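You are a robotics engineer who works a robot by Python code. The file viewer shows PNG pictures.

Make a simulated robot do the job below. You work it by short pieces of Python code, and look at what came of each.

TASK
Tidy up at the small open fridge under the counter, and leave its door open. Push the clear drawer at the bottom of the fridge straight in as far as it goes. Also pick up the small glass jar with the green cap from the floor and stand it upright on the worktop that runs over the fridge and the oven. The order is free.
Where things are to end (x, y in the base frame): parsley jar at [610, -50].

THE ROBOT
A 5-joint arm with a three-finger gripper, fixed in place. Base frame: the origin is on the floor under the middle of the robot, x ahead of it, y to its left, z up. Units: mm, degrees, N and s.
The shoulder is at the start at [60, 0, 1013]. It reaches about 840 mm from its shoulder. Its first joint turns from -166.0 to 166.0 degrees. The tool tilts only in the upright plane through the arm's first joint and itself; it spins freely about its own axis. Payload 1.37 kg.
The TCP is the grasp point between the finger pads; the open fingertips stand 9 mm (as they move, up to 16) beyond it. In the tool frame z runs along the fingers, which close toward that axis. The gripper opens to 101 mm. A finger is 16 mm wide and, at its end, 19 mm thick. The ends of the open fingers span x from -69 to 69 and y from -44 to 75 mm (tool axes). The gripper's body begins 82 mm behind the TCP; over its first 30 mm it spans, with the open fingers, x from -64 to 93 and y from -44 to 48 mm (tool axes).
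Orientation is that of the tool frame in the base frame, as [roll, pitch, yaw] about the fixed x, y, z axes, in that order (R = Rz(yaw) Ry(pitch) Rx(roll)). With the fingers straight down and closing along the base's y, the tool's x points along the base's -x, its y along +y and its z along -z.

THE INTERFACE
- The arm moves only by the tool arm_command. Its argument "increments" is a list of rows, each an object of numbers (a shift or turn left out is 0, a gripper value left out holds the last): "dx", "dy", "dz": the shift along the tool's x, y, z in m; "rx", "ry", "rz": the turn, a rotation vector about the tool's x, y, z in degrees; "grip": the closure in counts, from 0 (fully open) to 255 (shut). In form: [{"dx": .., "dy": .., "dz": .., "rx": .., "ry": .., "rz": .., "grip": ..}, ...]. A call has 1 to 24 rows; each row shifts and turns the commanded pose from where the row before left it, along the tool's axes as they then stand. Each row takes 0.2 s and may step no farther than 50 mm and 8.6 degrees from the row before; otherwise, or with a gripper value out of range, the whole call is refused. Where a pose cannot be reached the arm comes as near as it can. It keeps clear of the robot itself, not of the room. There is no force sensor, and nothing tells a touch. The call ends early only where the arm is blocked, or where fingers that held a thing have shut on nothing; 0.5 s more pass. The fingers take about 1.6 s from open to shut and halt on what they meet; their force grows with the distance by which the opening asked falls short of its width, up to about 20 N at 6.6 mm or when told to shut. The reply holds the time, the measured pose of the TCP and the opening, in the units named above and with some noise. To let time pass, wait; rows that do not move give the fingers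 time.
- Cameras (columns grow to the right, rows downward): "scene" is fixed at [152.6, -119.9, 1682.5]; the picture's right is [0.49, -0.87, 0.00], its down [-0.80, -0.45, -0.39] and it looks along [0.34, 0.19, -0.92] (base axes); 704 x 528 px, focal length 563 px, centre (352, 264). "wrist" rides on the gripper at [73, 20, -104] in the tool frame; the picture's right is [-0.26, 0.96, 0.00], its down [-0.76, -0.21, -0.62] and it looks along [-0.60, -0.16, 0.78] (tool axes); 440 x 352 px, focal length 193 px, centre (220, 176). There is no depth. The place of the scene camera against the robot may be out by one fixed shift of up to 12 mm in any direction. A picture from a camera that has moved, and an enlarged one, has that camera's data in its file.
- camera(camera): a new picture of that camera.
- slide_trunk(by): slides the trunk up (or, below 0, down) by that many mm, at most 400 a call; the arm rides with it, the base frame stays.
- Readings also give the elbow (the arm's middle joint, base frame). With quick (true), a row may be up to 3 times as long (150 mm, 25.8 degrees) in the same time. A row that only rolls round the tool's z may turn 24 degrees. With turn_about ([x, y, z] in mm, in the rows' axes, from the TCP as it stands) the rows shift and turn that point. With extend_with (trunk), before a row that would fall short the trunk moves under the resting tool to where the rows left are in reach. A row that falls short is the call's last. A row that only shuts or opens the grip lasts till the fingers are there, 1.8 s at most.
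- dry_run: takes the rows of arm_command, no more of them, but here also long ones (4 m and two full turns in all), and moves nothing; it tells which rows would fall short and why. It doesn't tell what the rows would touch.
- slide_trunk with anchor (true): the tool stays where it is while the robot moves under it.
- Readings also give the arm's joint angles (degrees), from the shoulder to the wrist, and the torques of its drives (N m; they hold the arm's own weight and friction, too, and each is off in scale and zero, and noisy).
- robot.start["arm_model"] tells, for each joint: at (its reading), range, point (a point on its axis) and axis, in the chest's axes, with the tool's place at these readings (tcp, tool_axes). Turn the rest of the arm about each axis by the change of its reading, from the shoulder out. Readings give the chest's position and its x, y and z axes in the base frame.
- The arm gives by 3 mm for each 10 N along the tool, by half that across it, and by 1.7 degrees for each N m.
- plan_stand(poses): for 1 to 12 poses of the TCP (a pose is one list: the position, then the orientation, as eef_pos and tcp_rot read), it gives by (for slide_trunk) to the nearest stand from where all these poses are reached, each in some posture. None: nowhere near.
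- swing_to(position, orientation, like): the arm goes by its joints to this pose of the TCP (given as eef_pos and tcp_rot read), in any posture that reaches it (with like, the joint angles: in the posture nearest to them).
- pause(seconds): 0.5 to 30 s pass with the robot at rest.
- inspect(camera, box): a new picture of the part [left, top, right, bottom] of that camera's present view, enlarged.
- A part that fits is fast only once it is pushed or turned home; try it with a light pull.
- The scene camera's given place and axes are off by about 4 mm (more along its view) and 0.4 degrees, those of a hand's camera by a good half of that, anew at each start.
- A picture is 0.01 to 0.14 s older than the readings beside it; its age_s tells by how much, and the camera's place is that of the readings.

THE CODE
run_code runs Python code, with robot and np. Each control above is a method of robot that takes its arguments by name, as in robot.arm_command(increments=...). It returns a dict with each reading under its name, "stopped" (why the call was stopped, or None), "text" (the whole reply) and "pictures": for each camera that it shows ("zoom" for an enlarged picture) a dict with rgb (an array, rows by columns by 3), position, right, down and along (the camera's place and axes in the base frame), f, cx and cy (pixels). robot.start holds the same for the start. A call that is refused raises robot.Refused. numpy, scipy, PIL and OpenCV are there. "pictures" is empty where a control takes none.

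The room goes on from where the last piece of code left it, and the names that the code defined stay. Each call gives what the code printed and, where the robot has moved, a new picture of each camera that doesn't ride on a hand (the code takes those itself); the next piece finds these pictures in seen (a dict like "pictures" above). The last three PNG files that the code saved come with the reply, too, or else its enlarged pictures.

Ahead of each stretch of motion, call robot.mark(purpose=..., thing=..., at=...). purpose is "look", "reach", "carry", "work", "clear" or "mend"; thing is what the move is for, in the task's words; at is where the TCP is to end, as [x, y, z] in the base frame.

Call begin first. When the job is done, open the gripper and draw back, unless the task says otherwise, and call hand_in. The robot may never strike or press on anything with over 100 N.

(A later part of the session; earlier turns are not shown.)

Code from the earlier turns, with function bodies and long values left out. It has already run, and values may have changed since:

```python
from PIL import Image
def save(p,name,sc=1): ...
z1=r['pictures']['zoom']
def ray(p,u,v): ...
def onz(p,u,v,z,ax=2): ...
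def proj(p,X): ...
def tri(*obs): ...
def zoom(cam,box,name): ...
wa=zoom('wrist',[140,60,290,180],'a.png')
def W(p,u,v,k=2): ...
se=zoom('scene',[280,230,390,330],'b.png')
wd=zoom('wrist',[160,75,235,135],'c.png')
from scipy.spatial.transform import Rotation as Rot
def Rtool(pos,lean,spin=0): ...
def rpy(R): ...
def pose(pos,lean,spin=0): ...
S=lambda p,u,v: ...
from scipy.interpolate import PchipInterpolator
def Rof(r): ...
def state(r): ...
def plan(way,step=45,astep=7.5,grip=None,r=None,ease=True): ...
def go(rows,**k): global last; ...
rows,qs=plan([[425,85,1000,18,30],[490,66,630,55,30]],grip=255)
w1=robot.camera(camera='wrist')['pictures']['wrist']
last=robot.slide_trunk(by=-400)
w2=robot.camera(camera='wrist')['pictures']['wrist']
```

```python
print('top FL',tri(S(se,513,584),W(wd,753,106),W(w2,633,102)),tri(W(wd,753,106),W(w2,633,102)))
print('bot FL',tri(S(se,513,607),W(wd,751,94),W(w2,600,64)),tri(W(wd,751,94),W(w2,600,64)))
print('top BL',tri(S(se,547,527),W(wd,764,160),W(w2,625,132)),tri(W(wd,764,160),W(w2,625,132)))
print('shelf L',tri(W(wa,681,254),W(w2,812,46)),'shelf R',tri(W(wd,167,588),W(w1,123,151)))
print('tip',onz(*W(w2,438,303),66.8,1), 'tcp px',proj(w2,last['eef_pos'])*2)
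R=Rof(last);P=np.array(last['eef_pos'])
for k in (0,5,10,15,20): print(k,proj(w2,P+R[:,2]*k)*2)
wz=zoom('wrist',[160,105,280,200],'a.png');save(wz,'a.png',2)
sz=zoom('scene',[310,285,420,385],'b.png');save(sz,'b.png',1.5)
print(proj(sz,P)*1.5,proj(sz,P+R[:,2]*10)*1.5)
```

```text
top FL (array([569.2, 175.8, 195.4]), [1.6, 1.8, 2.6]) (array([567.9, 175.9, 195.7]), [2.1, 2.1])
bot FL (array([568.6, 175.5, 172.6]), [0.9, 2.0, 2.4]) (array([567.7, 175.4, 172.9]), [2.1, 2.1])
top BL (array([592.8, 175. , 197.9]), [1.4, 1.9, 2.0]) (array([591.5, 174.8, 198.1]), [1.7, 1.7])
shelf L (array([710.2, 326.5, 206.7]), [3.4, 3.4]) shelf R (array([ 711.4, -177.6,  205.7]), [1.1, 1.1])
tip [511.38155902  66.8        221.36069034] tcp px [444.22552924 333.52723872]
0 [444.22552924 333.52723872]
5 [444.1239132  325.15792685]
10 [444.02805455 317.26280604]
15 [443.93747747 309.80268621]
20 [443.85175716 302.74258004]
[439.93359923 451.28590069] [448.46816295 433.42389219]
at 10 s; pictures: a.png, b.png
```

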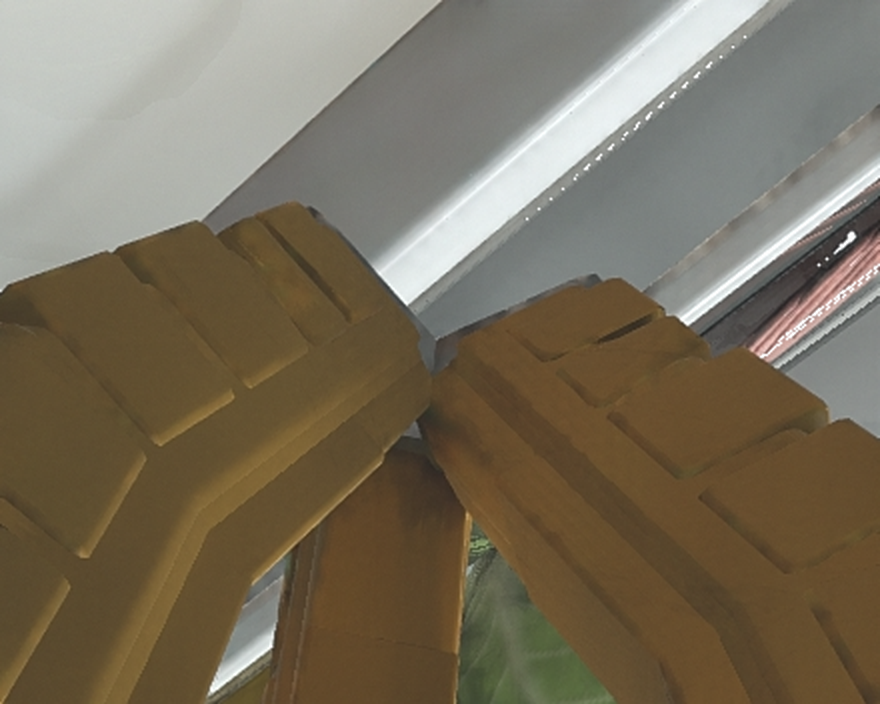

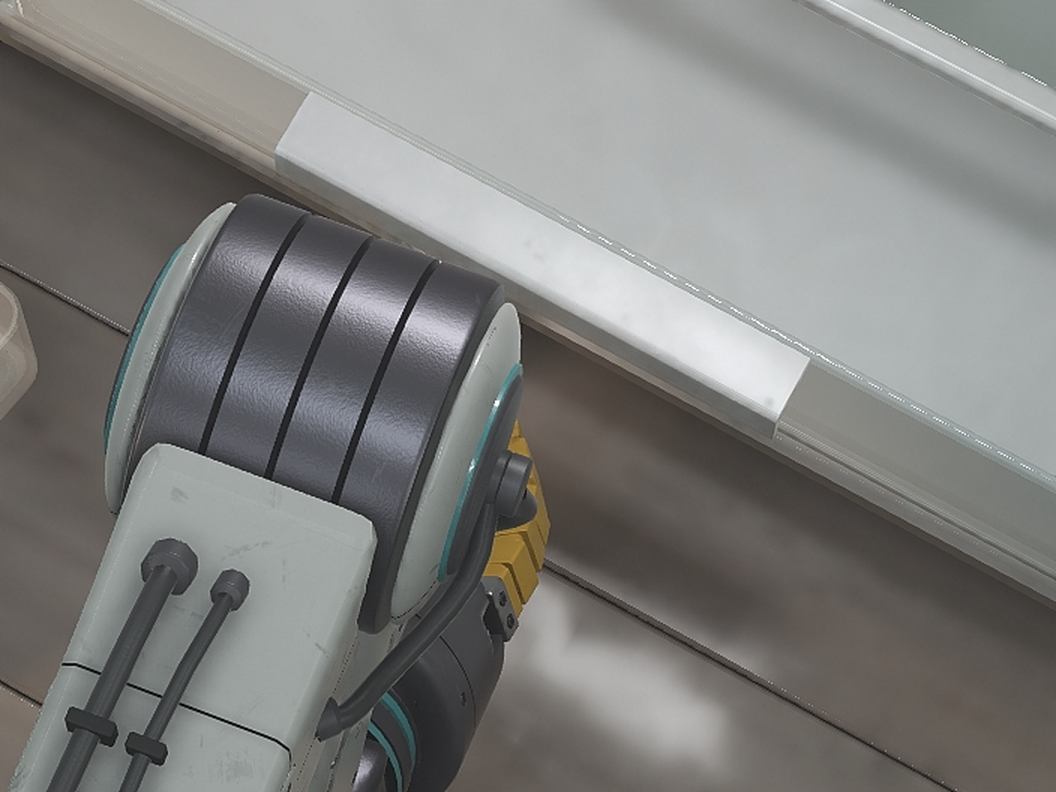

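```python
rows,qs=plan([[512,72,196,55,30],[535,75,180,55,30]],step=25)
print(len(rows),robot.dry_run(increments=rows)['text'])
rows2,_=plan([[512,72,196,55,30],[535,75,180,55,30],[690,75,180,55,30]],step=25)
t=robot.dry_run(increments=rows2)['text'];print(t)
if t.startswith('every'):
    robot.mark(purpose='reach',thing='clear drawer',at=[535,75,180])
    go(rows)
    robot.mark(purpose='work',thing='clear drawer',at=[635,75,180])
    rows,qs=plan([[635,75,180,55,30]],step=12)
    go(rows)
    w3=robot.camera(camera='wrist')['pictures']['wrist'];save(w3,'a.png',2)
    s3=zoom('scene',[260,190,520,400],'b.png');save(s3,'b.png',1.5)
```

```text
5 every row is in reach
every row is in reach
time_s: 11.5
eef_pos: [536.6, 73.5, 180.2]
tcp_rot: [144.2, 45.1, 143.5]
gripper_width: 0.0
joint angles: [-8.8, 91.4, 0.0, 106.5, 0.0, -73.0, 30.1]
joint torques: [-1.04, -14.84, 0.34, 0.4, -0.17, -1.52, -0.04]
elbow: [392.1, 52.4, 575.4]
joints allow a turn about the tool's z of: [140.0, -200.0]
trunk travel left (down, up): [-18.0, 572.0]
chest position: [0.3, 1.3, 619.3]
chest axes: [[1.0, 0.0, -0.0002], [0.0, 1.0, -0.0009], [0.0002, 0.0009, 1.0]]
state [536.6  73.5 180.2  55.1  30.1]
time_s: 13.9
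eef_pos: [630.5, 75.8, 178.8]
tcp_rot: [144.8, 45.1, 142.8]
gripper_width: 0.0
joint angles: [-7.5, 91.3, 0.0, 86.0, 0.0, -52.1, 29.9]
joint torques: [-1.13, -17.3, 0.22, -3.39, -0.21, -1.71, -0.09]
elbow: [392.9, 45.5, 575.6]
joints allow a turn about the tool's z of: [140.0, -200.0]
trunk travel left (down, up): [-18.0, 572.0]
chest position: [0.3, 1.3, 619.3]
chest axes: [[1.0, 0.0002, -0.0001], [-0.0002, 1.0, -0.0009], [0.0001, 0.0009, 1.0]]
state [630.5  75.8 178.8  54.8  29.8]
at 14 s; pictures: scene, a.png, b.png
```

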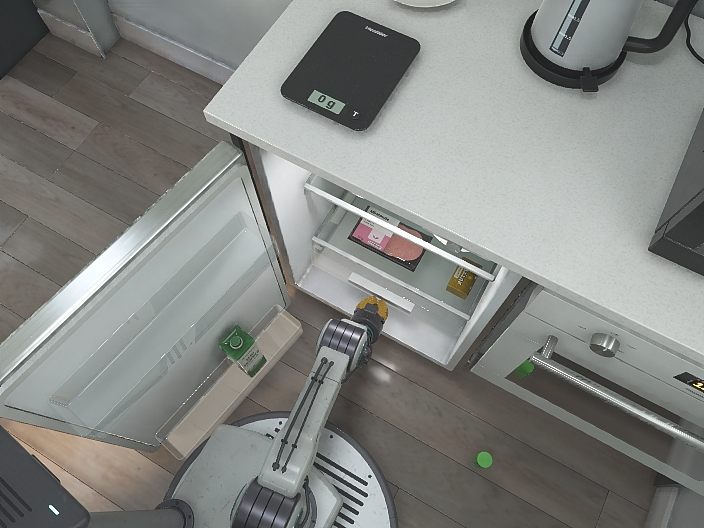

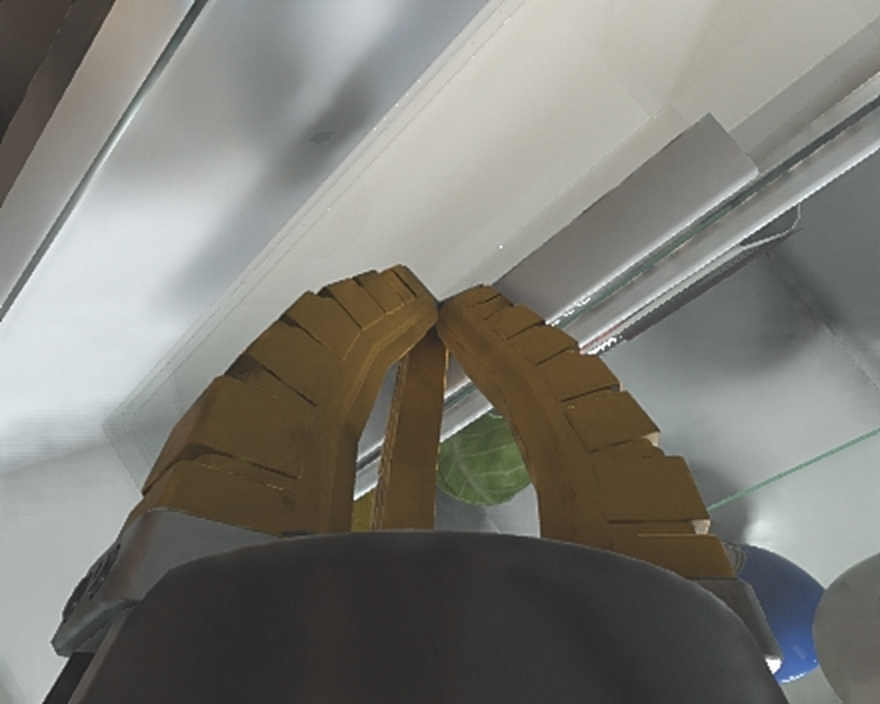

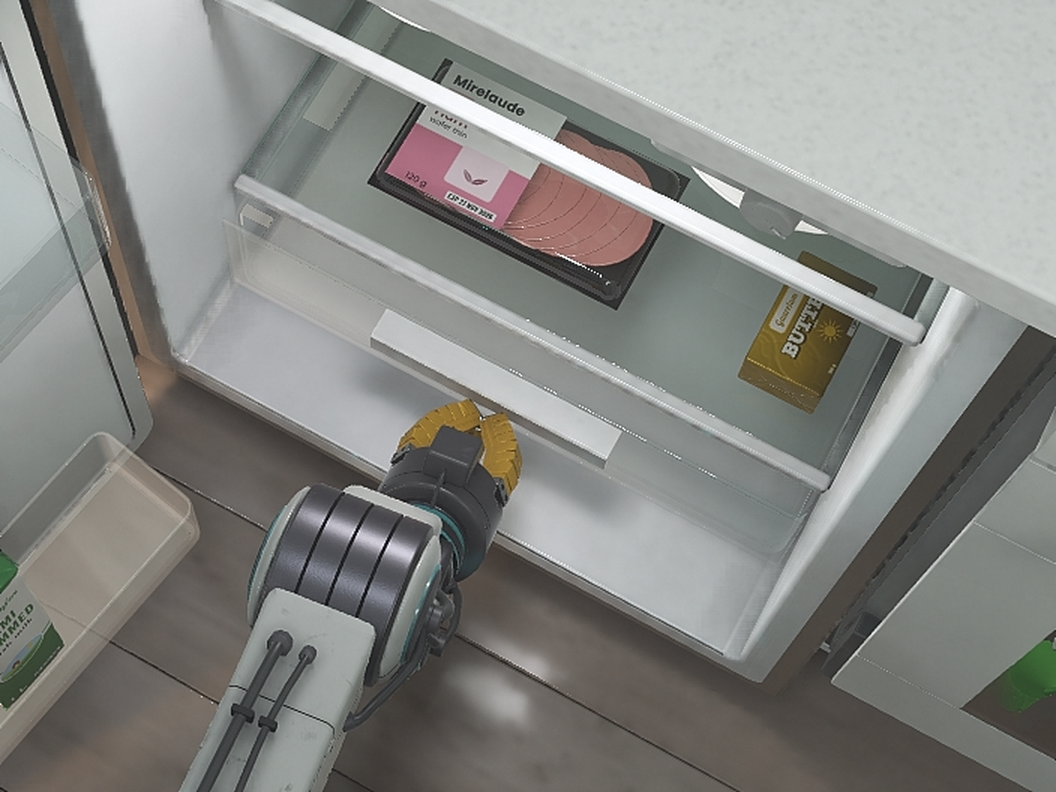

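```python
print(onz(*S(se,513,584),196),onz(*S(s3,371,336),196),onz(*S(s3,607,459),196))
print(tri(S(s3,371,336),W(w3,757,172)),tri(S(s3,371,346),W(w3,710,114)))
print('panel',onz(*S(s3,386,310),198),onz(*S(s3,621,432),198),'shelf',onz(*S(s3,236,187),201),onz(*S(s3,824,491),201))
a=zoom('scene',[295,215,365,275],'a.png');save(a,'a.png',1.5)
b=zoom('scene',[425,295,495,355],'b.png');save(b,'b.png',1.5)
```

```text
[570.49698018 175.12732742 196.        ] [655.5469792  174.36516065 196.        ] [655.97466069 -24.45475184 196.        ]
(array([654.5, 176.3, 196.5]), [2.2, 2.2]) (array([655. , 176.9, 173.8]), [2.4, 2.4])
panel [678.7690611  174.46248712 198.        ] [678.96230708 -24.10692544 198.        ] shelf [710.3792694  325.06689308 201.        ] [ 709.81808089 -173.4884132   201.        ]
at 14 s; pictures: a.png, b.png
```

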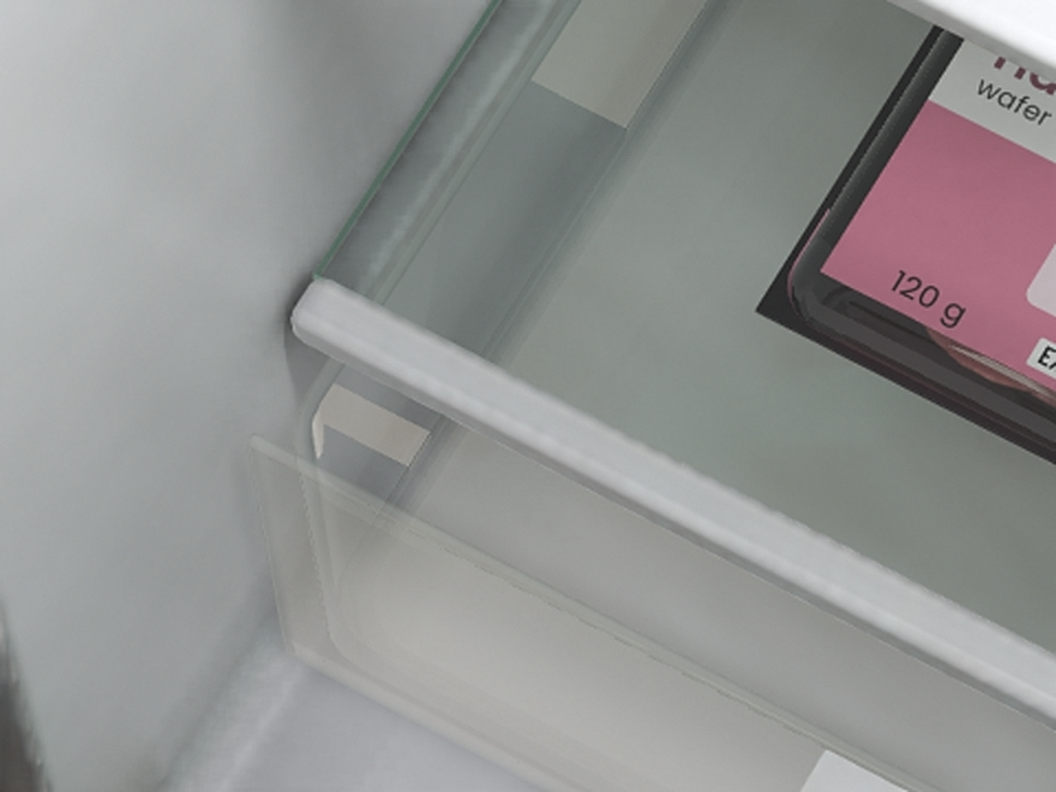

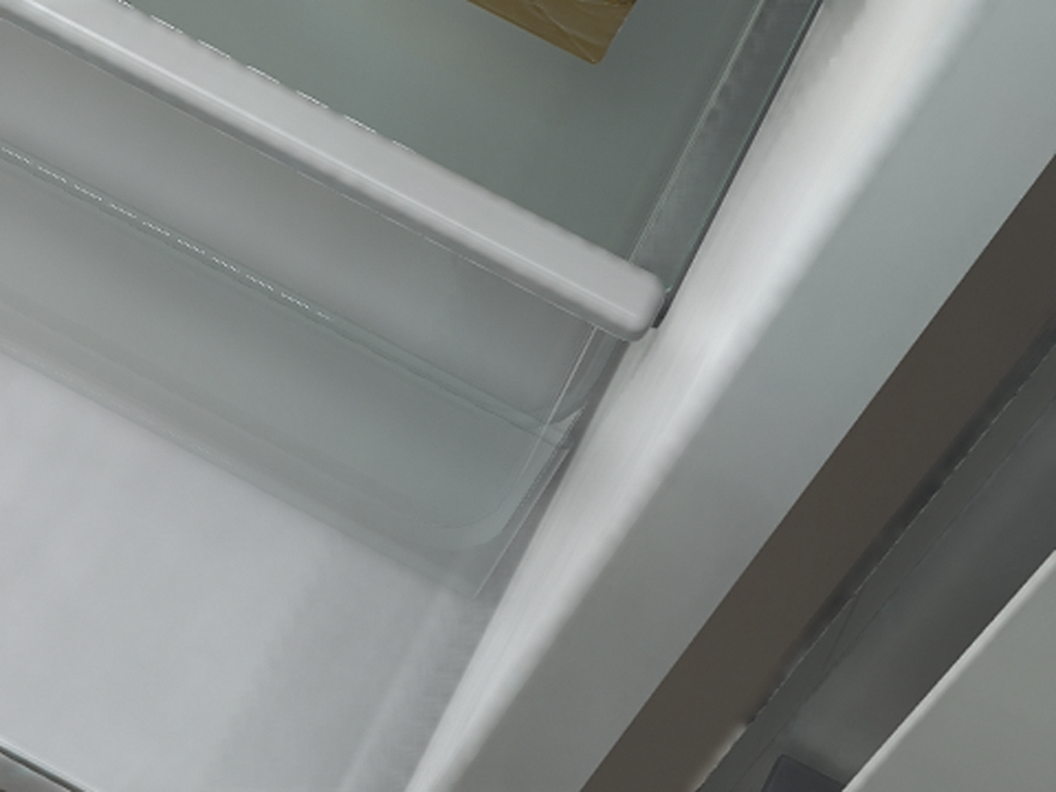

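```python
robot.mark(purpose='work',thing='clear drawer',at=[665,75,180])
def push(d,step):
    x0=last['eef_pos'][0];t0=last['joint torques'][3]
    st=state(last)
    rows,_=plan([[x0+d,st[1],st[2],st[3],st[4]]],step=step,ease=False)
    go(rows)
    dx=last['eef_pos'][0]-x0;dt=last['joint torques'][3]-t0
    print('moved',round(dx,1),'of',d,'dtau',round(dt,2));return dx,dt
dx,dt=push(24,6.1)
if dx>21 and dt>-2.5 and not last['stopped']:
    dx,dt=push(8,4.1)
s4=zoom('scene',[300,215,490,360],'b.png');save(s4,'b.png',1.5)
```

```text
time_s: 15.1
eef_pos: [653.6, 75.2, 178.8]
tcp_rot: [145.2, 45.1, 142.6]
gripper_width: 0.0
joint angles: [-7.2, 92.1, 0.0, 79.9, 0.0, -46.6, 29.8]
joint torques: [-0.46, -18.2, 0.23, -4.03, -0.15, -2.23, -0.05]
elbow: [395.0, 41.7, 569.1]
joints allow a turn about the tool's z of: [140.0, -200.0]
trunk travel left (down, up): [-18.0, 572.0]
chest position: [0.4, 1.4, 619.3]
chest axes: [[1.0, 0.0, -0.0003], [0.0, 1.0, -0.0009], [0.0003, 0.0009, 1.0]]
state [653.6  75.2 178.8  54.6  29.7]
moved 23.1 of 24 dtau -0.64
time_s: 15.8
eef_pos: [656.2, 75.4, 179.2]
tcp_rot: [145.2, 45.1, 142.6]
gripper_width: 0.0
joint angles: [-7.2, 92.4, 0.0, 79.0, 0.0, -46.1, 29.8]
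joint torques: [2.64, -21.55, 0.03, -7.44, -0.17, -3.73, 0.0]
elbow: [394.9, 40.3, 570.5]
joints allow a turn about the tool's z of: [140.0, -200.0]
trunk travel left (down, up): [-18.0, 572.0]
chest position: [-0.1, 0.1, 618.2]
chest axes: [[1.0, 0.0005, 0.0004], [-0.0005, 1.0, -0.0009], [-0.0004, 0.0009, 1.0]]
state [656.2  75.4 179.2  54.6  29.7]
moved 2.6 of 8 dtau -3.41
at 16 s; pictures: scene, b.png
```

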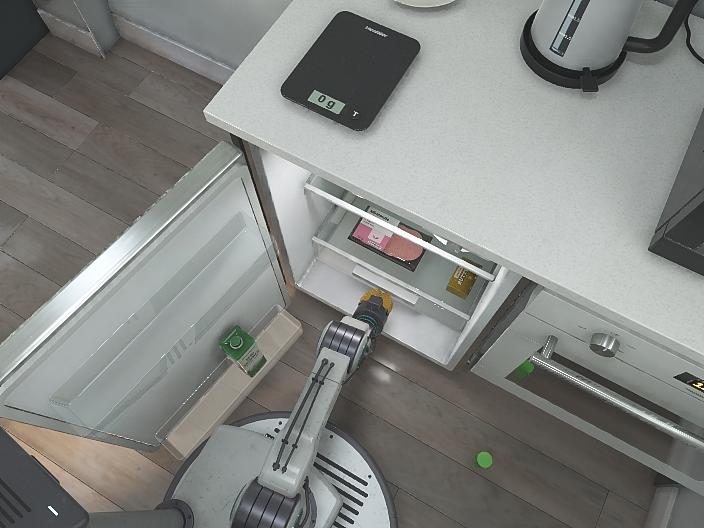

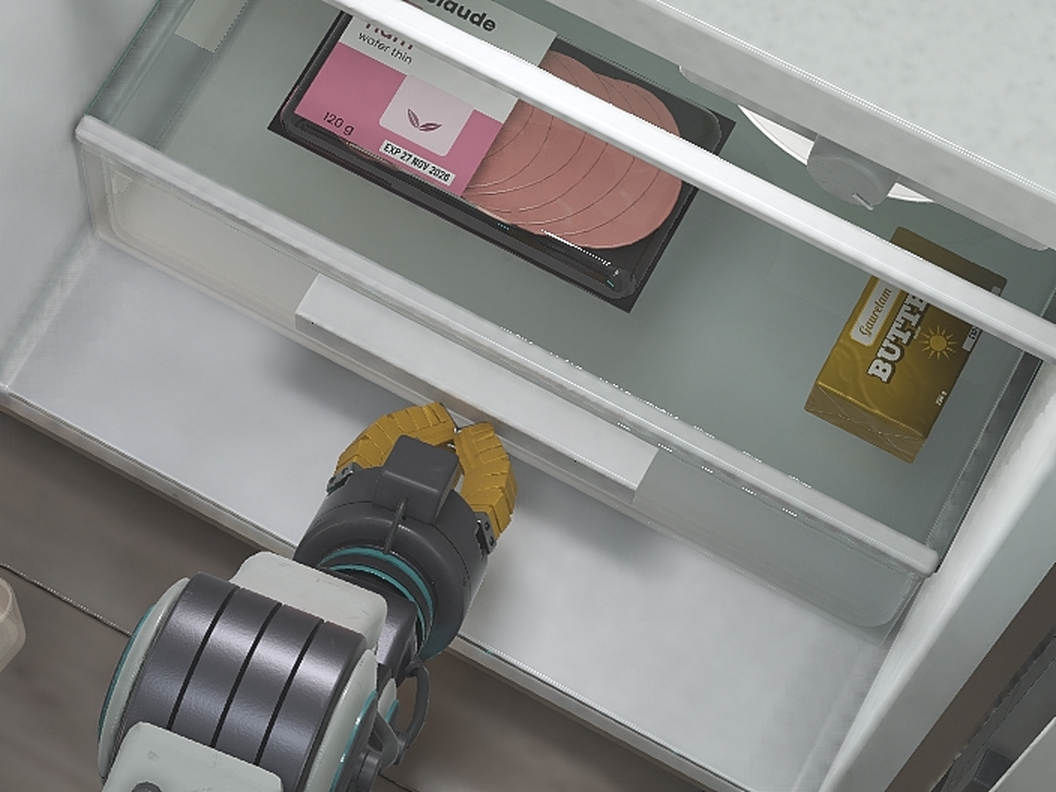

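```python
a=zoom('scene',[380,265,480,340],'a.png');save(a,'a.png',1.5)
print(onz(*S(s4,296,312),196),onz(*S(s4,638,489),196),onz(*S(s4,658,449),198))
dx,dt=push(5,2.6)
b=zoom('scene',[380,265,480,340],'b.png');save(b,'b.png',1.5)
w4=robot.camera(camera='wrist')['pictures']['wrist'];save(w4,'c.png',2)
```

```text
[679.89446803 174.44055412 196.        ] [680.34238002 -25.19830761 196.        ] [703.91414416 -24.5094341  198.        ]
time_s: 16.4
eef_pos: [659.1, 76.5, 178.6]
tcp_rot: [145.1, 45.3, 142.6]
gripper_width: 0.0
joint angles: [-7.2, 92.7, 0.0, 78.6, 0.0, -45.9, 29.7]
joint torques: [4.75, -22.76, 0.42, -10.4, -0.16, -3.99, -0.05]
elbow: [394.8, 40.9, 566.7]
joints allow a turn about the tool's z of: [140.0, -200.0]
trunk travel left (down, up): [-18.0, 572.0]
chest position: [-0.3, 0.2, 618.2]
chest axes: [[1.0, 0.0005, 0.0009], [-0.0005, 1.0, -0.001], [-0.0009, 0.001, 1.0]]
state [659.1  76.5 178.6  54.8  29.6]
moved 2.9 of 5 dtau -2.96
at 16 s; pictures: scene, a.png, b.png, c.png
```

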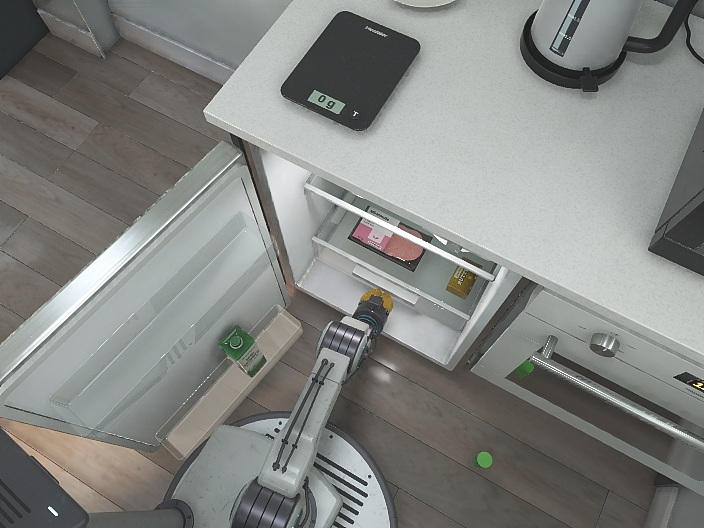

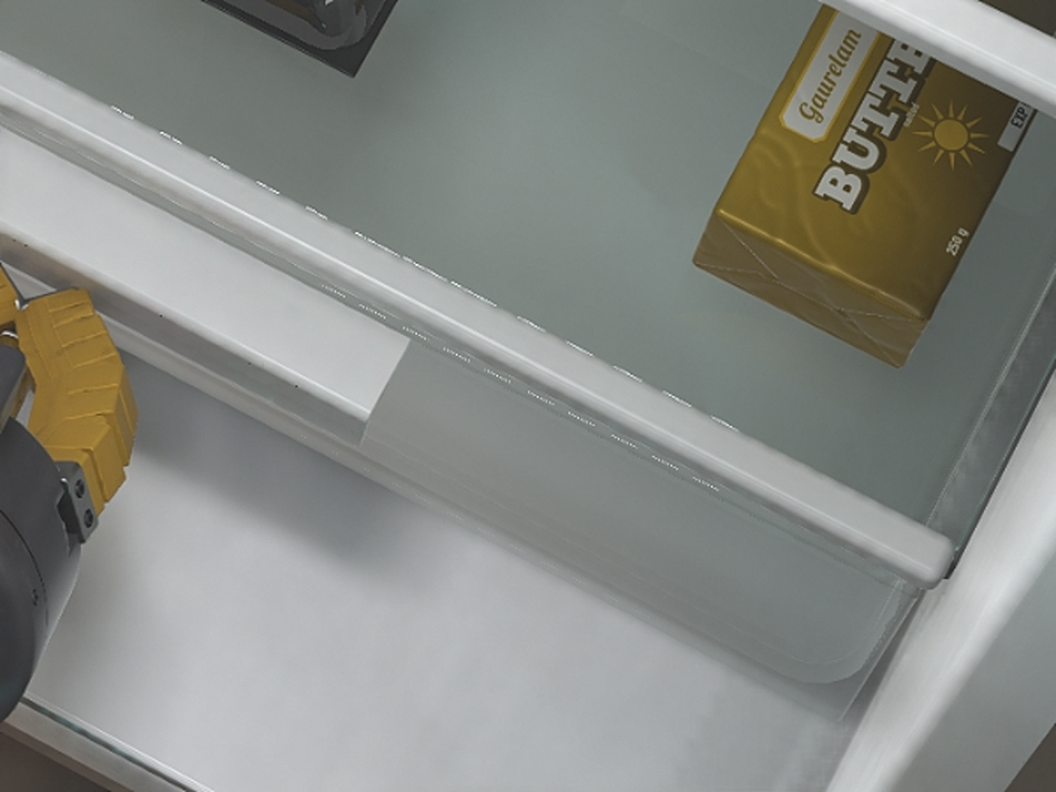

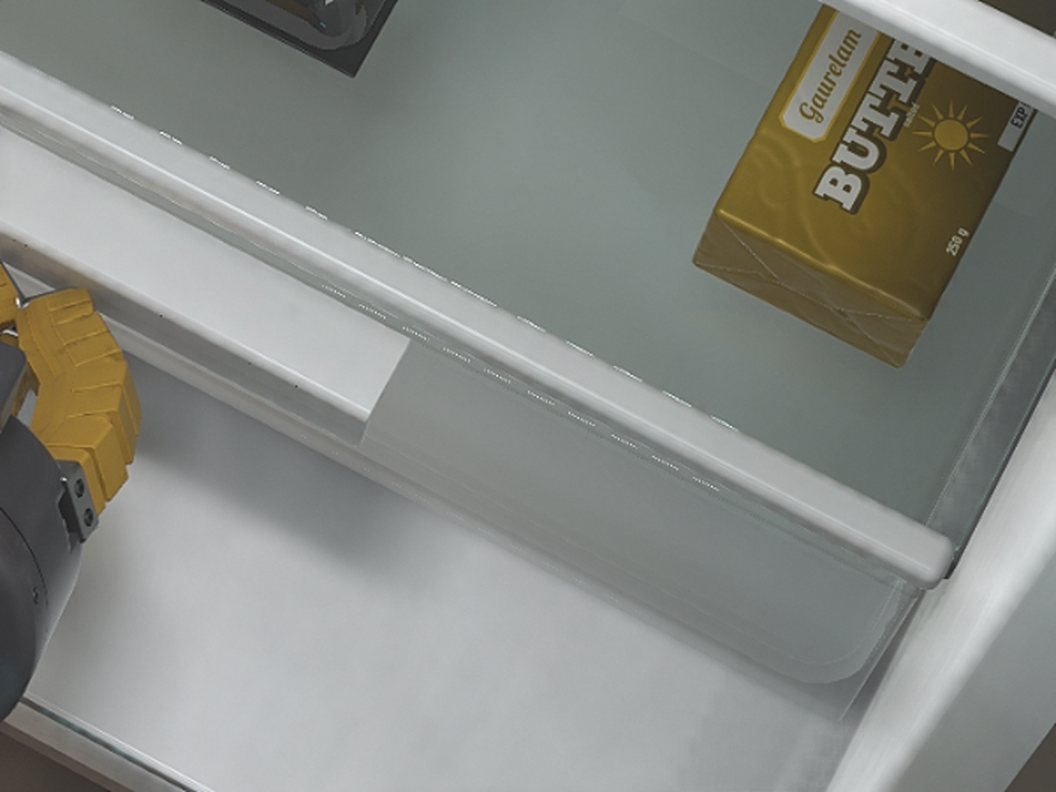

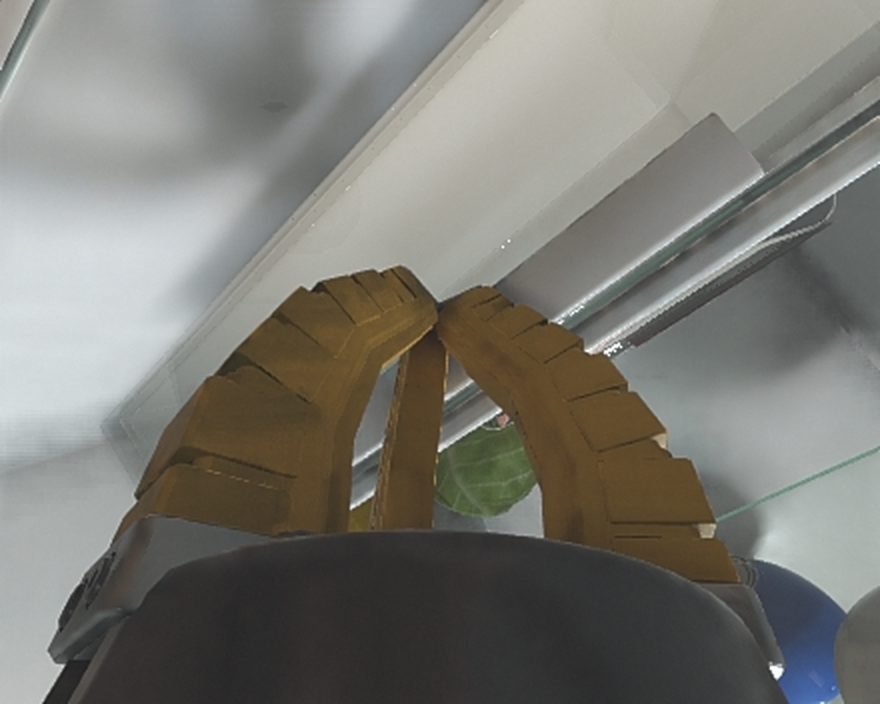

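```python
J=np.array([417.5,-378.5])
for lean in (0,2,4,6,8):
  for z in (60,70):
    rows,qs=plan([[560,66,195,52,30],[480,-130,215,30,30],[J[0]-4,J[1]+4,150,lean+2,30],[J[0],J[1],z,lean,30]],step=48,ease=False)
    print(lean,z,len(rows),robot.dry_run(increments=rows)['text'])
import cv2
im=z1['rgb'].astype(float);g=np.clip((im-70)*3,0,255).astype('uint8')
Image.fromarray(g).crop((220,220,430,400)).resize((1050,900),Image.LANCZOS).save('a.png')
```

```text
0 60 15 would fall short: row 15 (row 15: the arm is stretched; short by 23.0 mm and 0.0 degrees; no clear posture reaches the last pose from here; with extend_with the robot looks for a place from which the rows are in reach)
0 70 15 would fall short: row 15 (row 15: the arm is stretched; short by 14.0 mm and 0.0 degrees; no clear posture reaches the last pose from here; with extend_with the robot looks for a place from which the rows are in reach)
2 60 15 would fall short: row 15 (row 15: the arm is stretched; short by 11.0 mm and 0.0 degrees; no clear posture reaches the last pose from here; with extend_with the robot looks for a place from which the rows are in reach)
2 70 15 would fall short: row 15 (row 15: the arm is stretched; short by 3.0 mm and 0.0 degrees; no clear posture reaches the last pose from here; with extend_with the robot looks for a place from which the rows are in reach)
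4 60 15 every row is in reach
4 70 15 every row is in reach
6 60 15 every row is in reach
6 70 15 every row is in reach
8 60 15 every row is in reach
8 70 15 every row is in reach
at 16 s; pictures: scene, a.png
```

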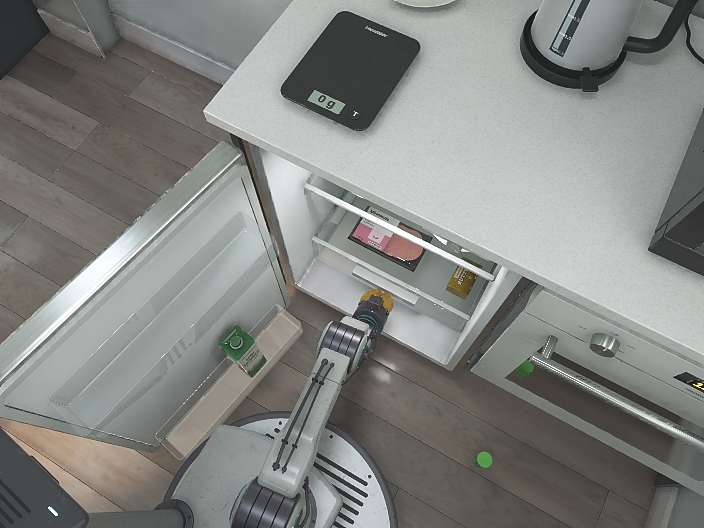

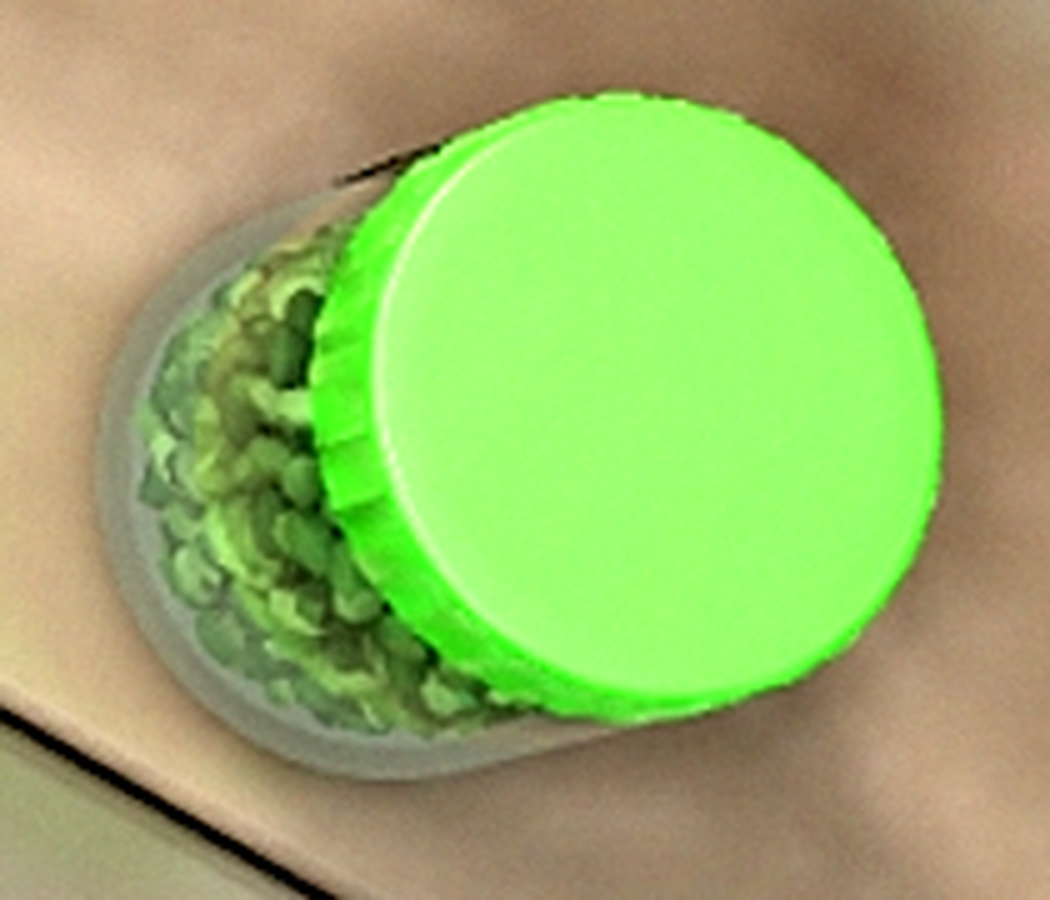

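```python
robot.mark(purpose='clear',thing='clear drawer',at=[555,55,190])
rows,qs=plan([[625,74,181,54,30],[555,55,190,48,30]],step=35)
go(rows)
robot.mark(purpose='reach',thing='small glass jar with the green cap',at=[413,-374,135])
rows,qs=plan([[490,-90,200,31,30],[432,-300,175,12,30],[413,-374,135,5,30]],step=45,grip=lambda i,n:255 if i<1 else 0)
t=robot.dry_run(increments=rows)['text'];print(t)
if t.startswith('every'):
    go(rows)
    w5=robot.camera(camera='wrist')['pictures']['wrist'];save(w5,'a.png',2)
    s5=zoom('scene',[400,380,580,528],'b.png');save(s5,'b.png',1.5)
    b=zoom('scene',[380,265,480,340],'c.png');save(b,'c.png',1.5)
```

```text
time_s: 17.9
eef_pos: [564.7, 55.6, 188.9]
tcp_rot: [150.4, 40.0, 144.9]
gripper_width: 0.0
joint angles: [-6.3, 85.6, 0.0, 103.3, 0.0, -57.1, 30.5]
joint torques: [-1.11, -15.77, 0.23, -0.44, -0.17, -1.58, -0.01]
elbow: [397.8, 37.3, 609.4]
joints allow a turn about the tool's z of: [140.0, -200.0]
trunk travel left (down, up): [-18.0, 572.0]
chest position: [0.9, 0.3, 619.0]
chest axes: [[1.0, 0.0, -0.0003], [0.0, 1.0, -0.0008], [0.0003, 0.0008, 1.0]]
state [564.7  55.6 188.9  48.2  30.4]
every row is in reach
time_s: 21.0
eef_pos: [414.1, -377.1, 136.9]
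tcp_rot: [177.7, 3.9, 103.6]
gripper_width: 98.5
joint angles: [46.8, 90.2, 0.0, 60.2, 0.0, 25.0, 29.5]
joint torques: [-0.78, -18.17, 0.36, -2.96, -0.13, -0.2, -0.06]
elbow: [293.0, -245.6, 583.1]
joints allow a turn about the tool's z of: [140.0, -200.0]
trunk travel left (down, up): [-18.0, 572.0]
chest position: [-0.1, -0.0, 619.8]
chest axes: [[1.0, 0.0, 0.0], [0.0, 1.0, 0.0004], [0.0, -0.0004, 1.0]]
state [ 414.1 -377.1  136.9    4.5   29.5]
at 21 s; pictures: scene, a.png, b.png, c.png
```

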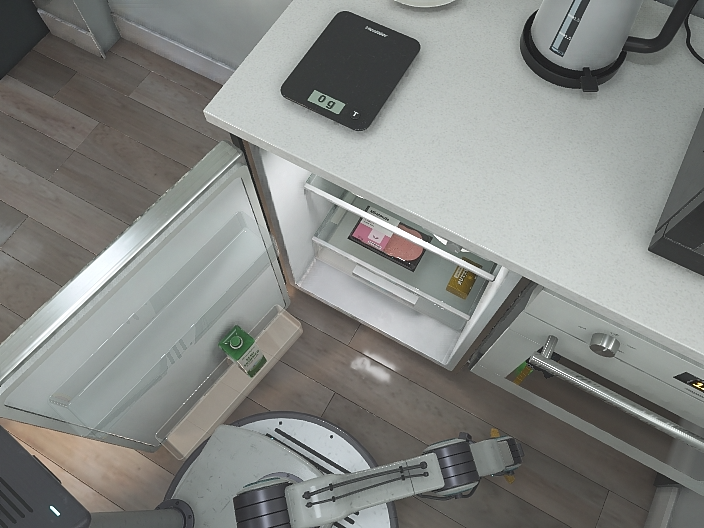

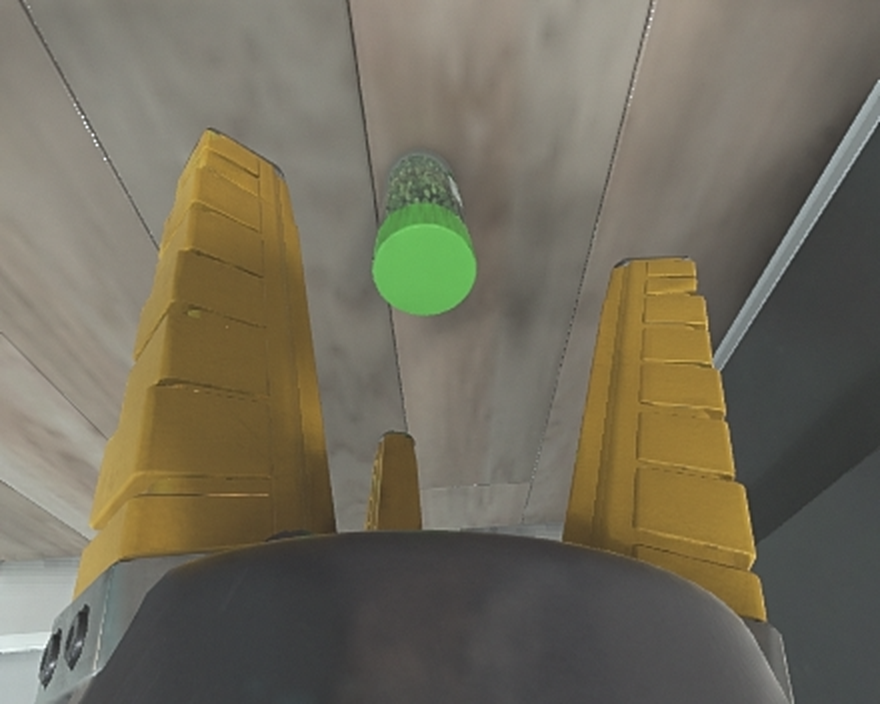

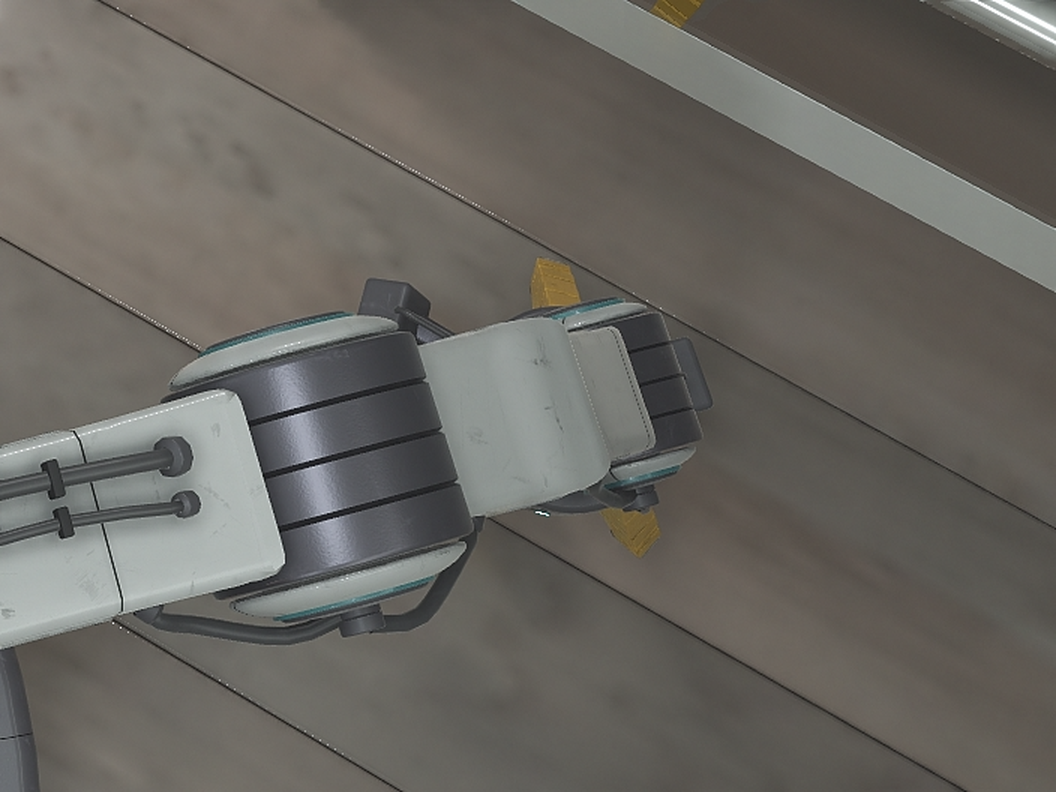

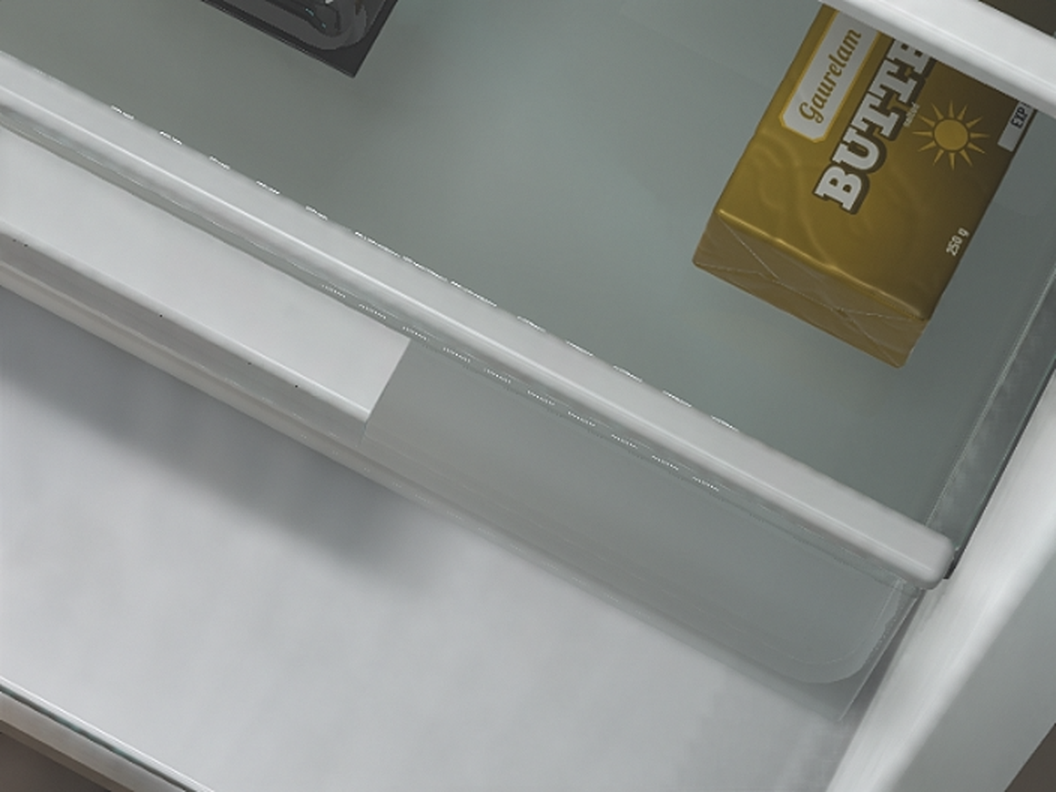

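```python
wj=zoom('wrist',[155,68,275,164],'a.png');save(wj,'a.png',2)
from scipy.optimize import least_squares
def circ(p,pts,z):
    X=np.array([onz(p,u,v,z)[:2] for u,v in pts])
    r=least_squares(lambda a:np.linalg.norm(X-a[:2],axis=1)-a[2],np.r_[X.mean(0),20]);return r.x.round(1),np.abs(r.fun).max().round(1)
top=np.array([(424,224),(476,268),(425,316),(373,270)])/2
for z in (78,82,86,90): print(z,circ(w5,top,z))
st=np.array([(620,93),(943,420),(680,700),(372,370),(850,190),(870,620),(470,620),(450,175)])/5+220
print(circ(z1,st,85))
sb_=np.array([(97,470),(130,350),(220,240),(150,640),(250,740),(390,780)])/5+220
print(circ(z1,sb_,1))
```

```text
78 (array([ 409.5, -387.8,   23.8]), np.float64(0.1))
82 (array([ 409.5, -385.4,   23.2]), np.float64(0.1))
86 (array([ 409.5, -383.1,   22.6]), np.float64(0.1))
90 (array([ 409.5, -380.8,   22. ]), np.float64(0.1))
(array([ 419. , -380.1,   20.4]), np.float64(0.5))
(array([ 416.4, -377.9,   20.3]), np.float64(0.3))
at 21 s; pictures: a.png
```

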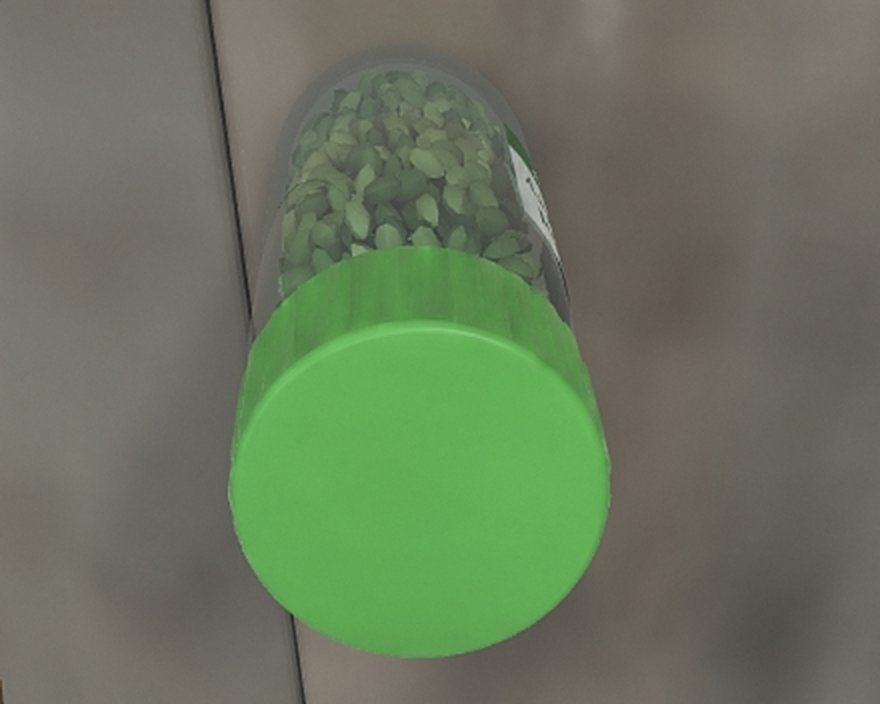

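```python
top=np.array([(425,321),(609,490),(422,657),(229,495),(290,610),(560,603),(290,368),(545,365)])/2
for z in (94,98,100,102,104): print(z,circ(wj,top,z),circ(z1,st,z))
base=np.array([(400,46),(330,66),(285,112),(470,62),(515,112),(270,155)])/2
for z in (0,3): print(z,circ(wj,base,z))
capb=np.array([(420,245),(330,267),(275,312),(510,268),(555,308)])/2
for z in (78,82,86): print('capb',z,circ(wj,capb,z))
```

```text
94 (array([ 409.5, -378.2,   21.3]), np.float64(0.2)) (array([ 417.5, -378.6,   20.3]), np.float64(0.5))
98 (array([ 409.5, -375.8,   20.7]), np.float64(0.2)) (array([ 416.8, -377.9,   20.3]), np.float64(0.5))
100 (array([ 409.5, -374.7,   20.4]), np.float64(0.2)) (array([ 416.5, -377.6,   20.2]), np.float64(0.5))
102 (array([ 409.5, -373.5,   20.1]), np.float64(0.2)) (array([ 416.2, -377.3,   20.2]), np.float64(0.5))
104 (array([ 409.5, -372.4,   19.8]), np.float64(0.2)) (array([ 415.8, -377. ,   20.2]), np.float64(0.5))
0 (array([ 409.3, -375.5,   21.6]), np.float64(0.3))
3 (array([ 409.3, -374.5,   21.4]), np.float64(0.3))
capb 78 (array([ 409.7, -375.9,   20.9]), np.float64(0.1))
capb 82 (array([ 409.7, -373.8,   20.4]), np.float64(0.1))
capb 86 (array([ 409.7, -371.8,   19.9]), np.float64(0.1))
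at 21 s; pictures: none, as the robot has not moved
```

```python
for lean in (2.5,3,3.5,4,4.5):
    rows,qs=plan([[410,-375.5,62,lean,29.5]],step=25,grip=0)
    t=robot.dry_run(increments=rows)['text'];print(lean,t)
    if t.startswith('every'): break
robot.mark(purpose='reach',thing='small glass jar with the green cap',at=[410,-375.5,62])
go(rows)
w6=robot.camera(camera='wrist')['pictures']['wrist'];save(w6,'a.png',2)
if not last['stopped'] and np.linalg.norm(np.array(last['eef_pos'])-[410,-375.5,62])<4.5:
    go([{'grip':255}])
    grasp=last
    w7=robot.camera(camera='wrist')['pictures']['wrist'];save(w7,'b.png',2)
```

```text
2.5 every row is in reach
time_s: 22.4
eef_pos: [408.4, -374.0, 62.2]
tcp_rot: [178.5, 2.4, 103.3]
gripper_width: 98.5
joint angles: [47.1, 107.0, 0.0, 36.1, 0.0, 34.1, 29.6]
joint torques: [-0.9, -16.81, 0.35, -3.73, -0.14, 0.05, -0.04]
elbow: [275.0, -226.7, 488.6]
joints allow a turn about the tool's z of: [140.0, -200.0]
trunk travel left (down, up): [-18.0, 572.0]
chest position: [-0.1, -0.0, 619.8]
chest axes: [[1.0, 0.0, 0.0001], [0.0, 1.0, 0.0004], [-0.0001, -0.0004, 1.0]]
state [ 408.4 -374.    62.2    2.8   29.6]
time_s: 23.9
eef_pos: [408.4, -373.8, 62.4]
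tcp_rot: [178.7, 2.1, 103.2]
gripper_width: 32.4
joint angles: [47.1, 107.1, 0.0, 35.7, 0.0, 34.6, 29.6]
joint torques: [-0.65, -16.65, 0.34, -3.18, -0.19, -0.04, -0.06]
elbow: [271.4, -232.2, 485.5]
joints allow a turn about the tool's z of: [140.0, -200.0]
trunk travel left (down, up): [-18.0, 572.0]
chest position: [-0.2, 0.1, 619.8]
chest axes: [[1.0, 0.0, 0.0001], [0.0, 1.0, 0.0004], [-0.0001, -0.0004, 1.0]]
state [ 408.4 -373.8   62.4    2.5   29.7]
at 24 s; pictures: scene, a.png, b.png
```

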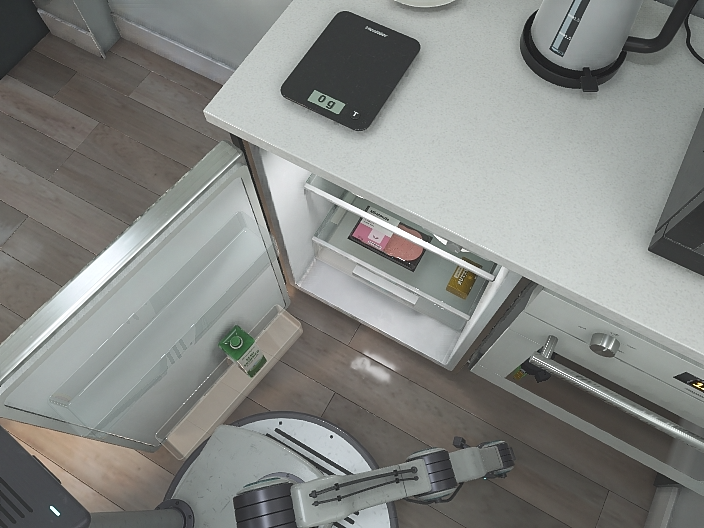

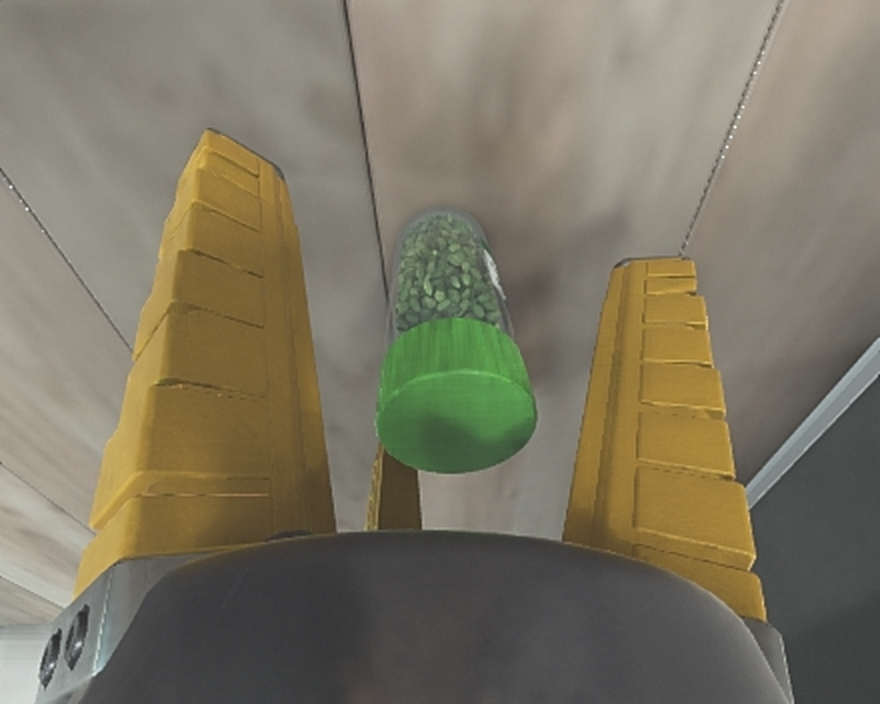

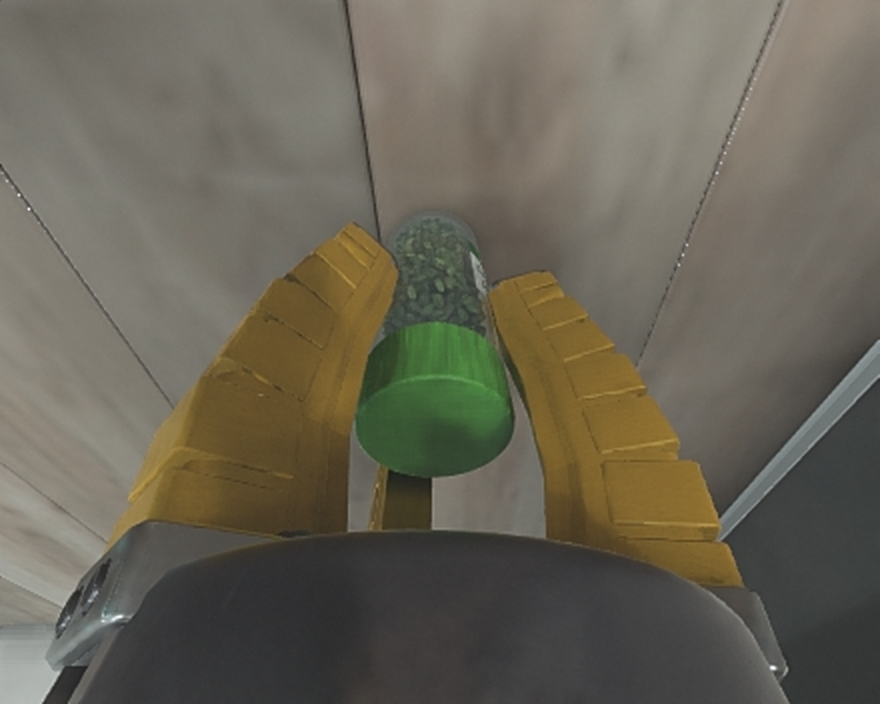

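```python
wg=zoom('wrist',[130,95,310,245],'c.png');save(wg,'c.png',2)
print(robot.plan_stand(poses=[pose([610,-50,960],2.5,30),pose([605,-50,990],2.5,30)])['text'])
rows,qs=plan([[408,-368,130,2.5,29.7],[425,-215,380,2.5,29.7],[450,-75,615,2.5,29.7]],step=42,grip=255)
t=robot.dry_run(increments=rows)['text'];print(len(rows),t)
if t.startswith('every'):
    robot.mark(purpose='carry',thing='small glass jar with the green cap',at=[450,-75,1015])
    go(rows)
    w8=robot.camera(camera='wrist')['pictures']['wrist'];save(w8,'a.png',2)
```

```text
by: 500.0
17 every row is in reach
time_s: 27.7
eef_pos: [449.4, -70.4, 611.7]
tcp_rot: [178.5, 2.5, 139.2]
gripper_width: 31.2
joint angles: [10.2, 17.1, 0.0, 99.3, 0.0, 60.6, 30.5]
joint torques: [-1.3, -10.76, 0.29, -4.95, -0.1, -0.13, -0.01]
elbow: [190.4, -25.8, 932.6]
joints allow a turn about the tool's z of: [140.0, -200.0]
trunk travel left (down, up): [-18.0, 572.0]
chest position: [0.4, 0.0, 620.0]
chest axes: [[1.0, 0.0, 0.0001], [0.0, 1.0, -0.0005], [-0.0001, 0.0005, 1.0]]
state [449.4 -70.4 611.7   2.9  30.5]
at 28 s; pictures: scene, c.png, a.png
```

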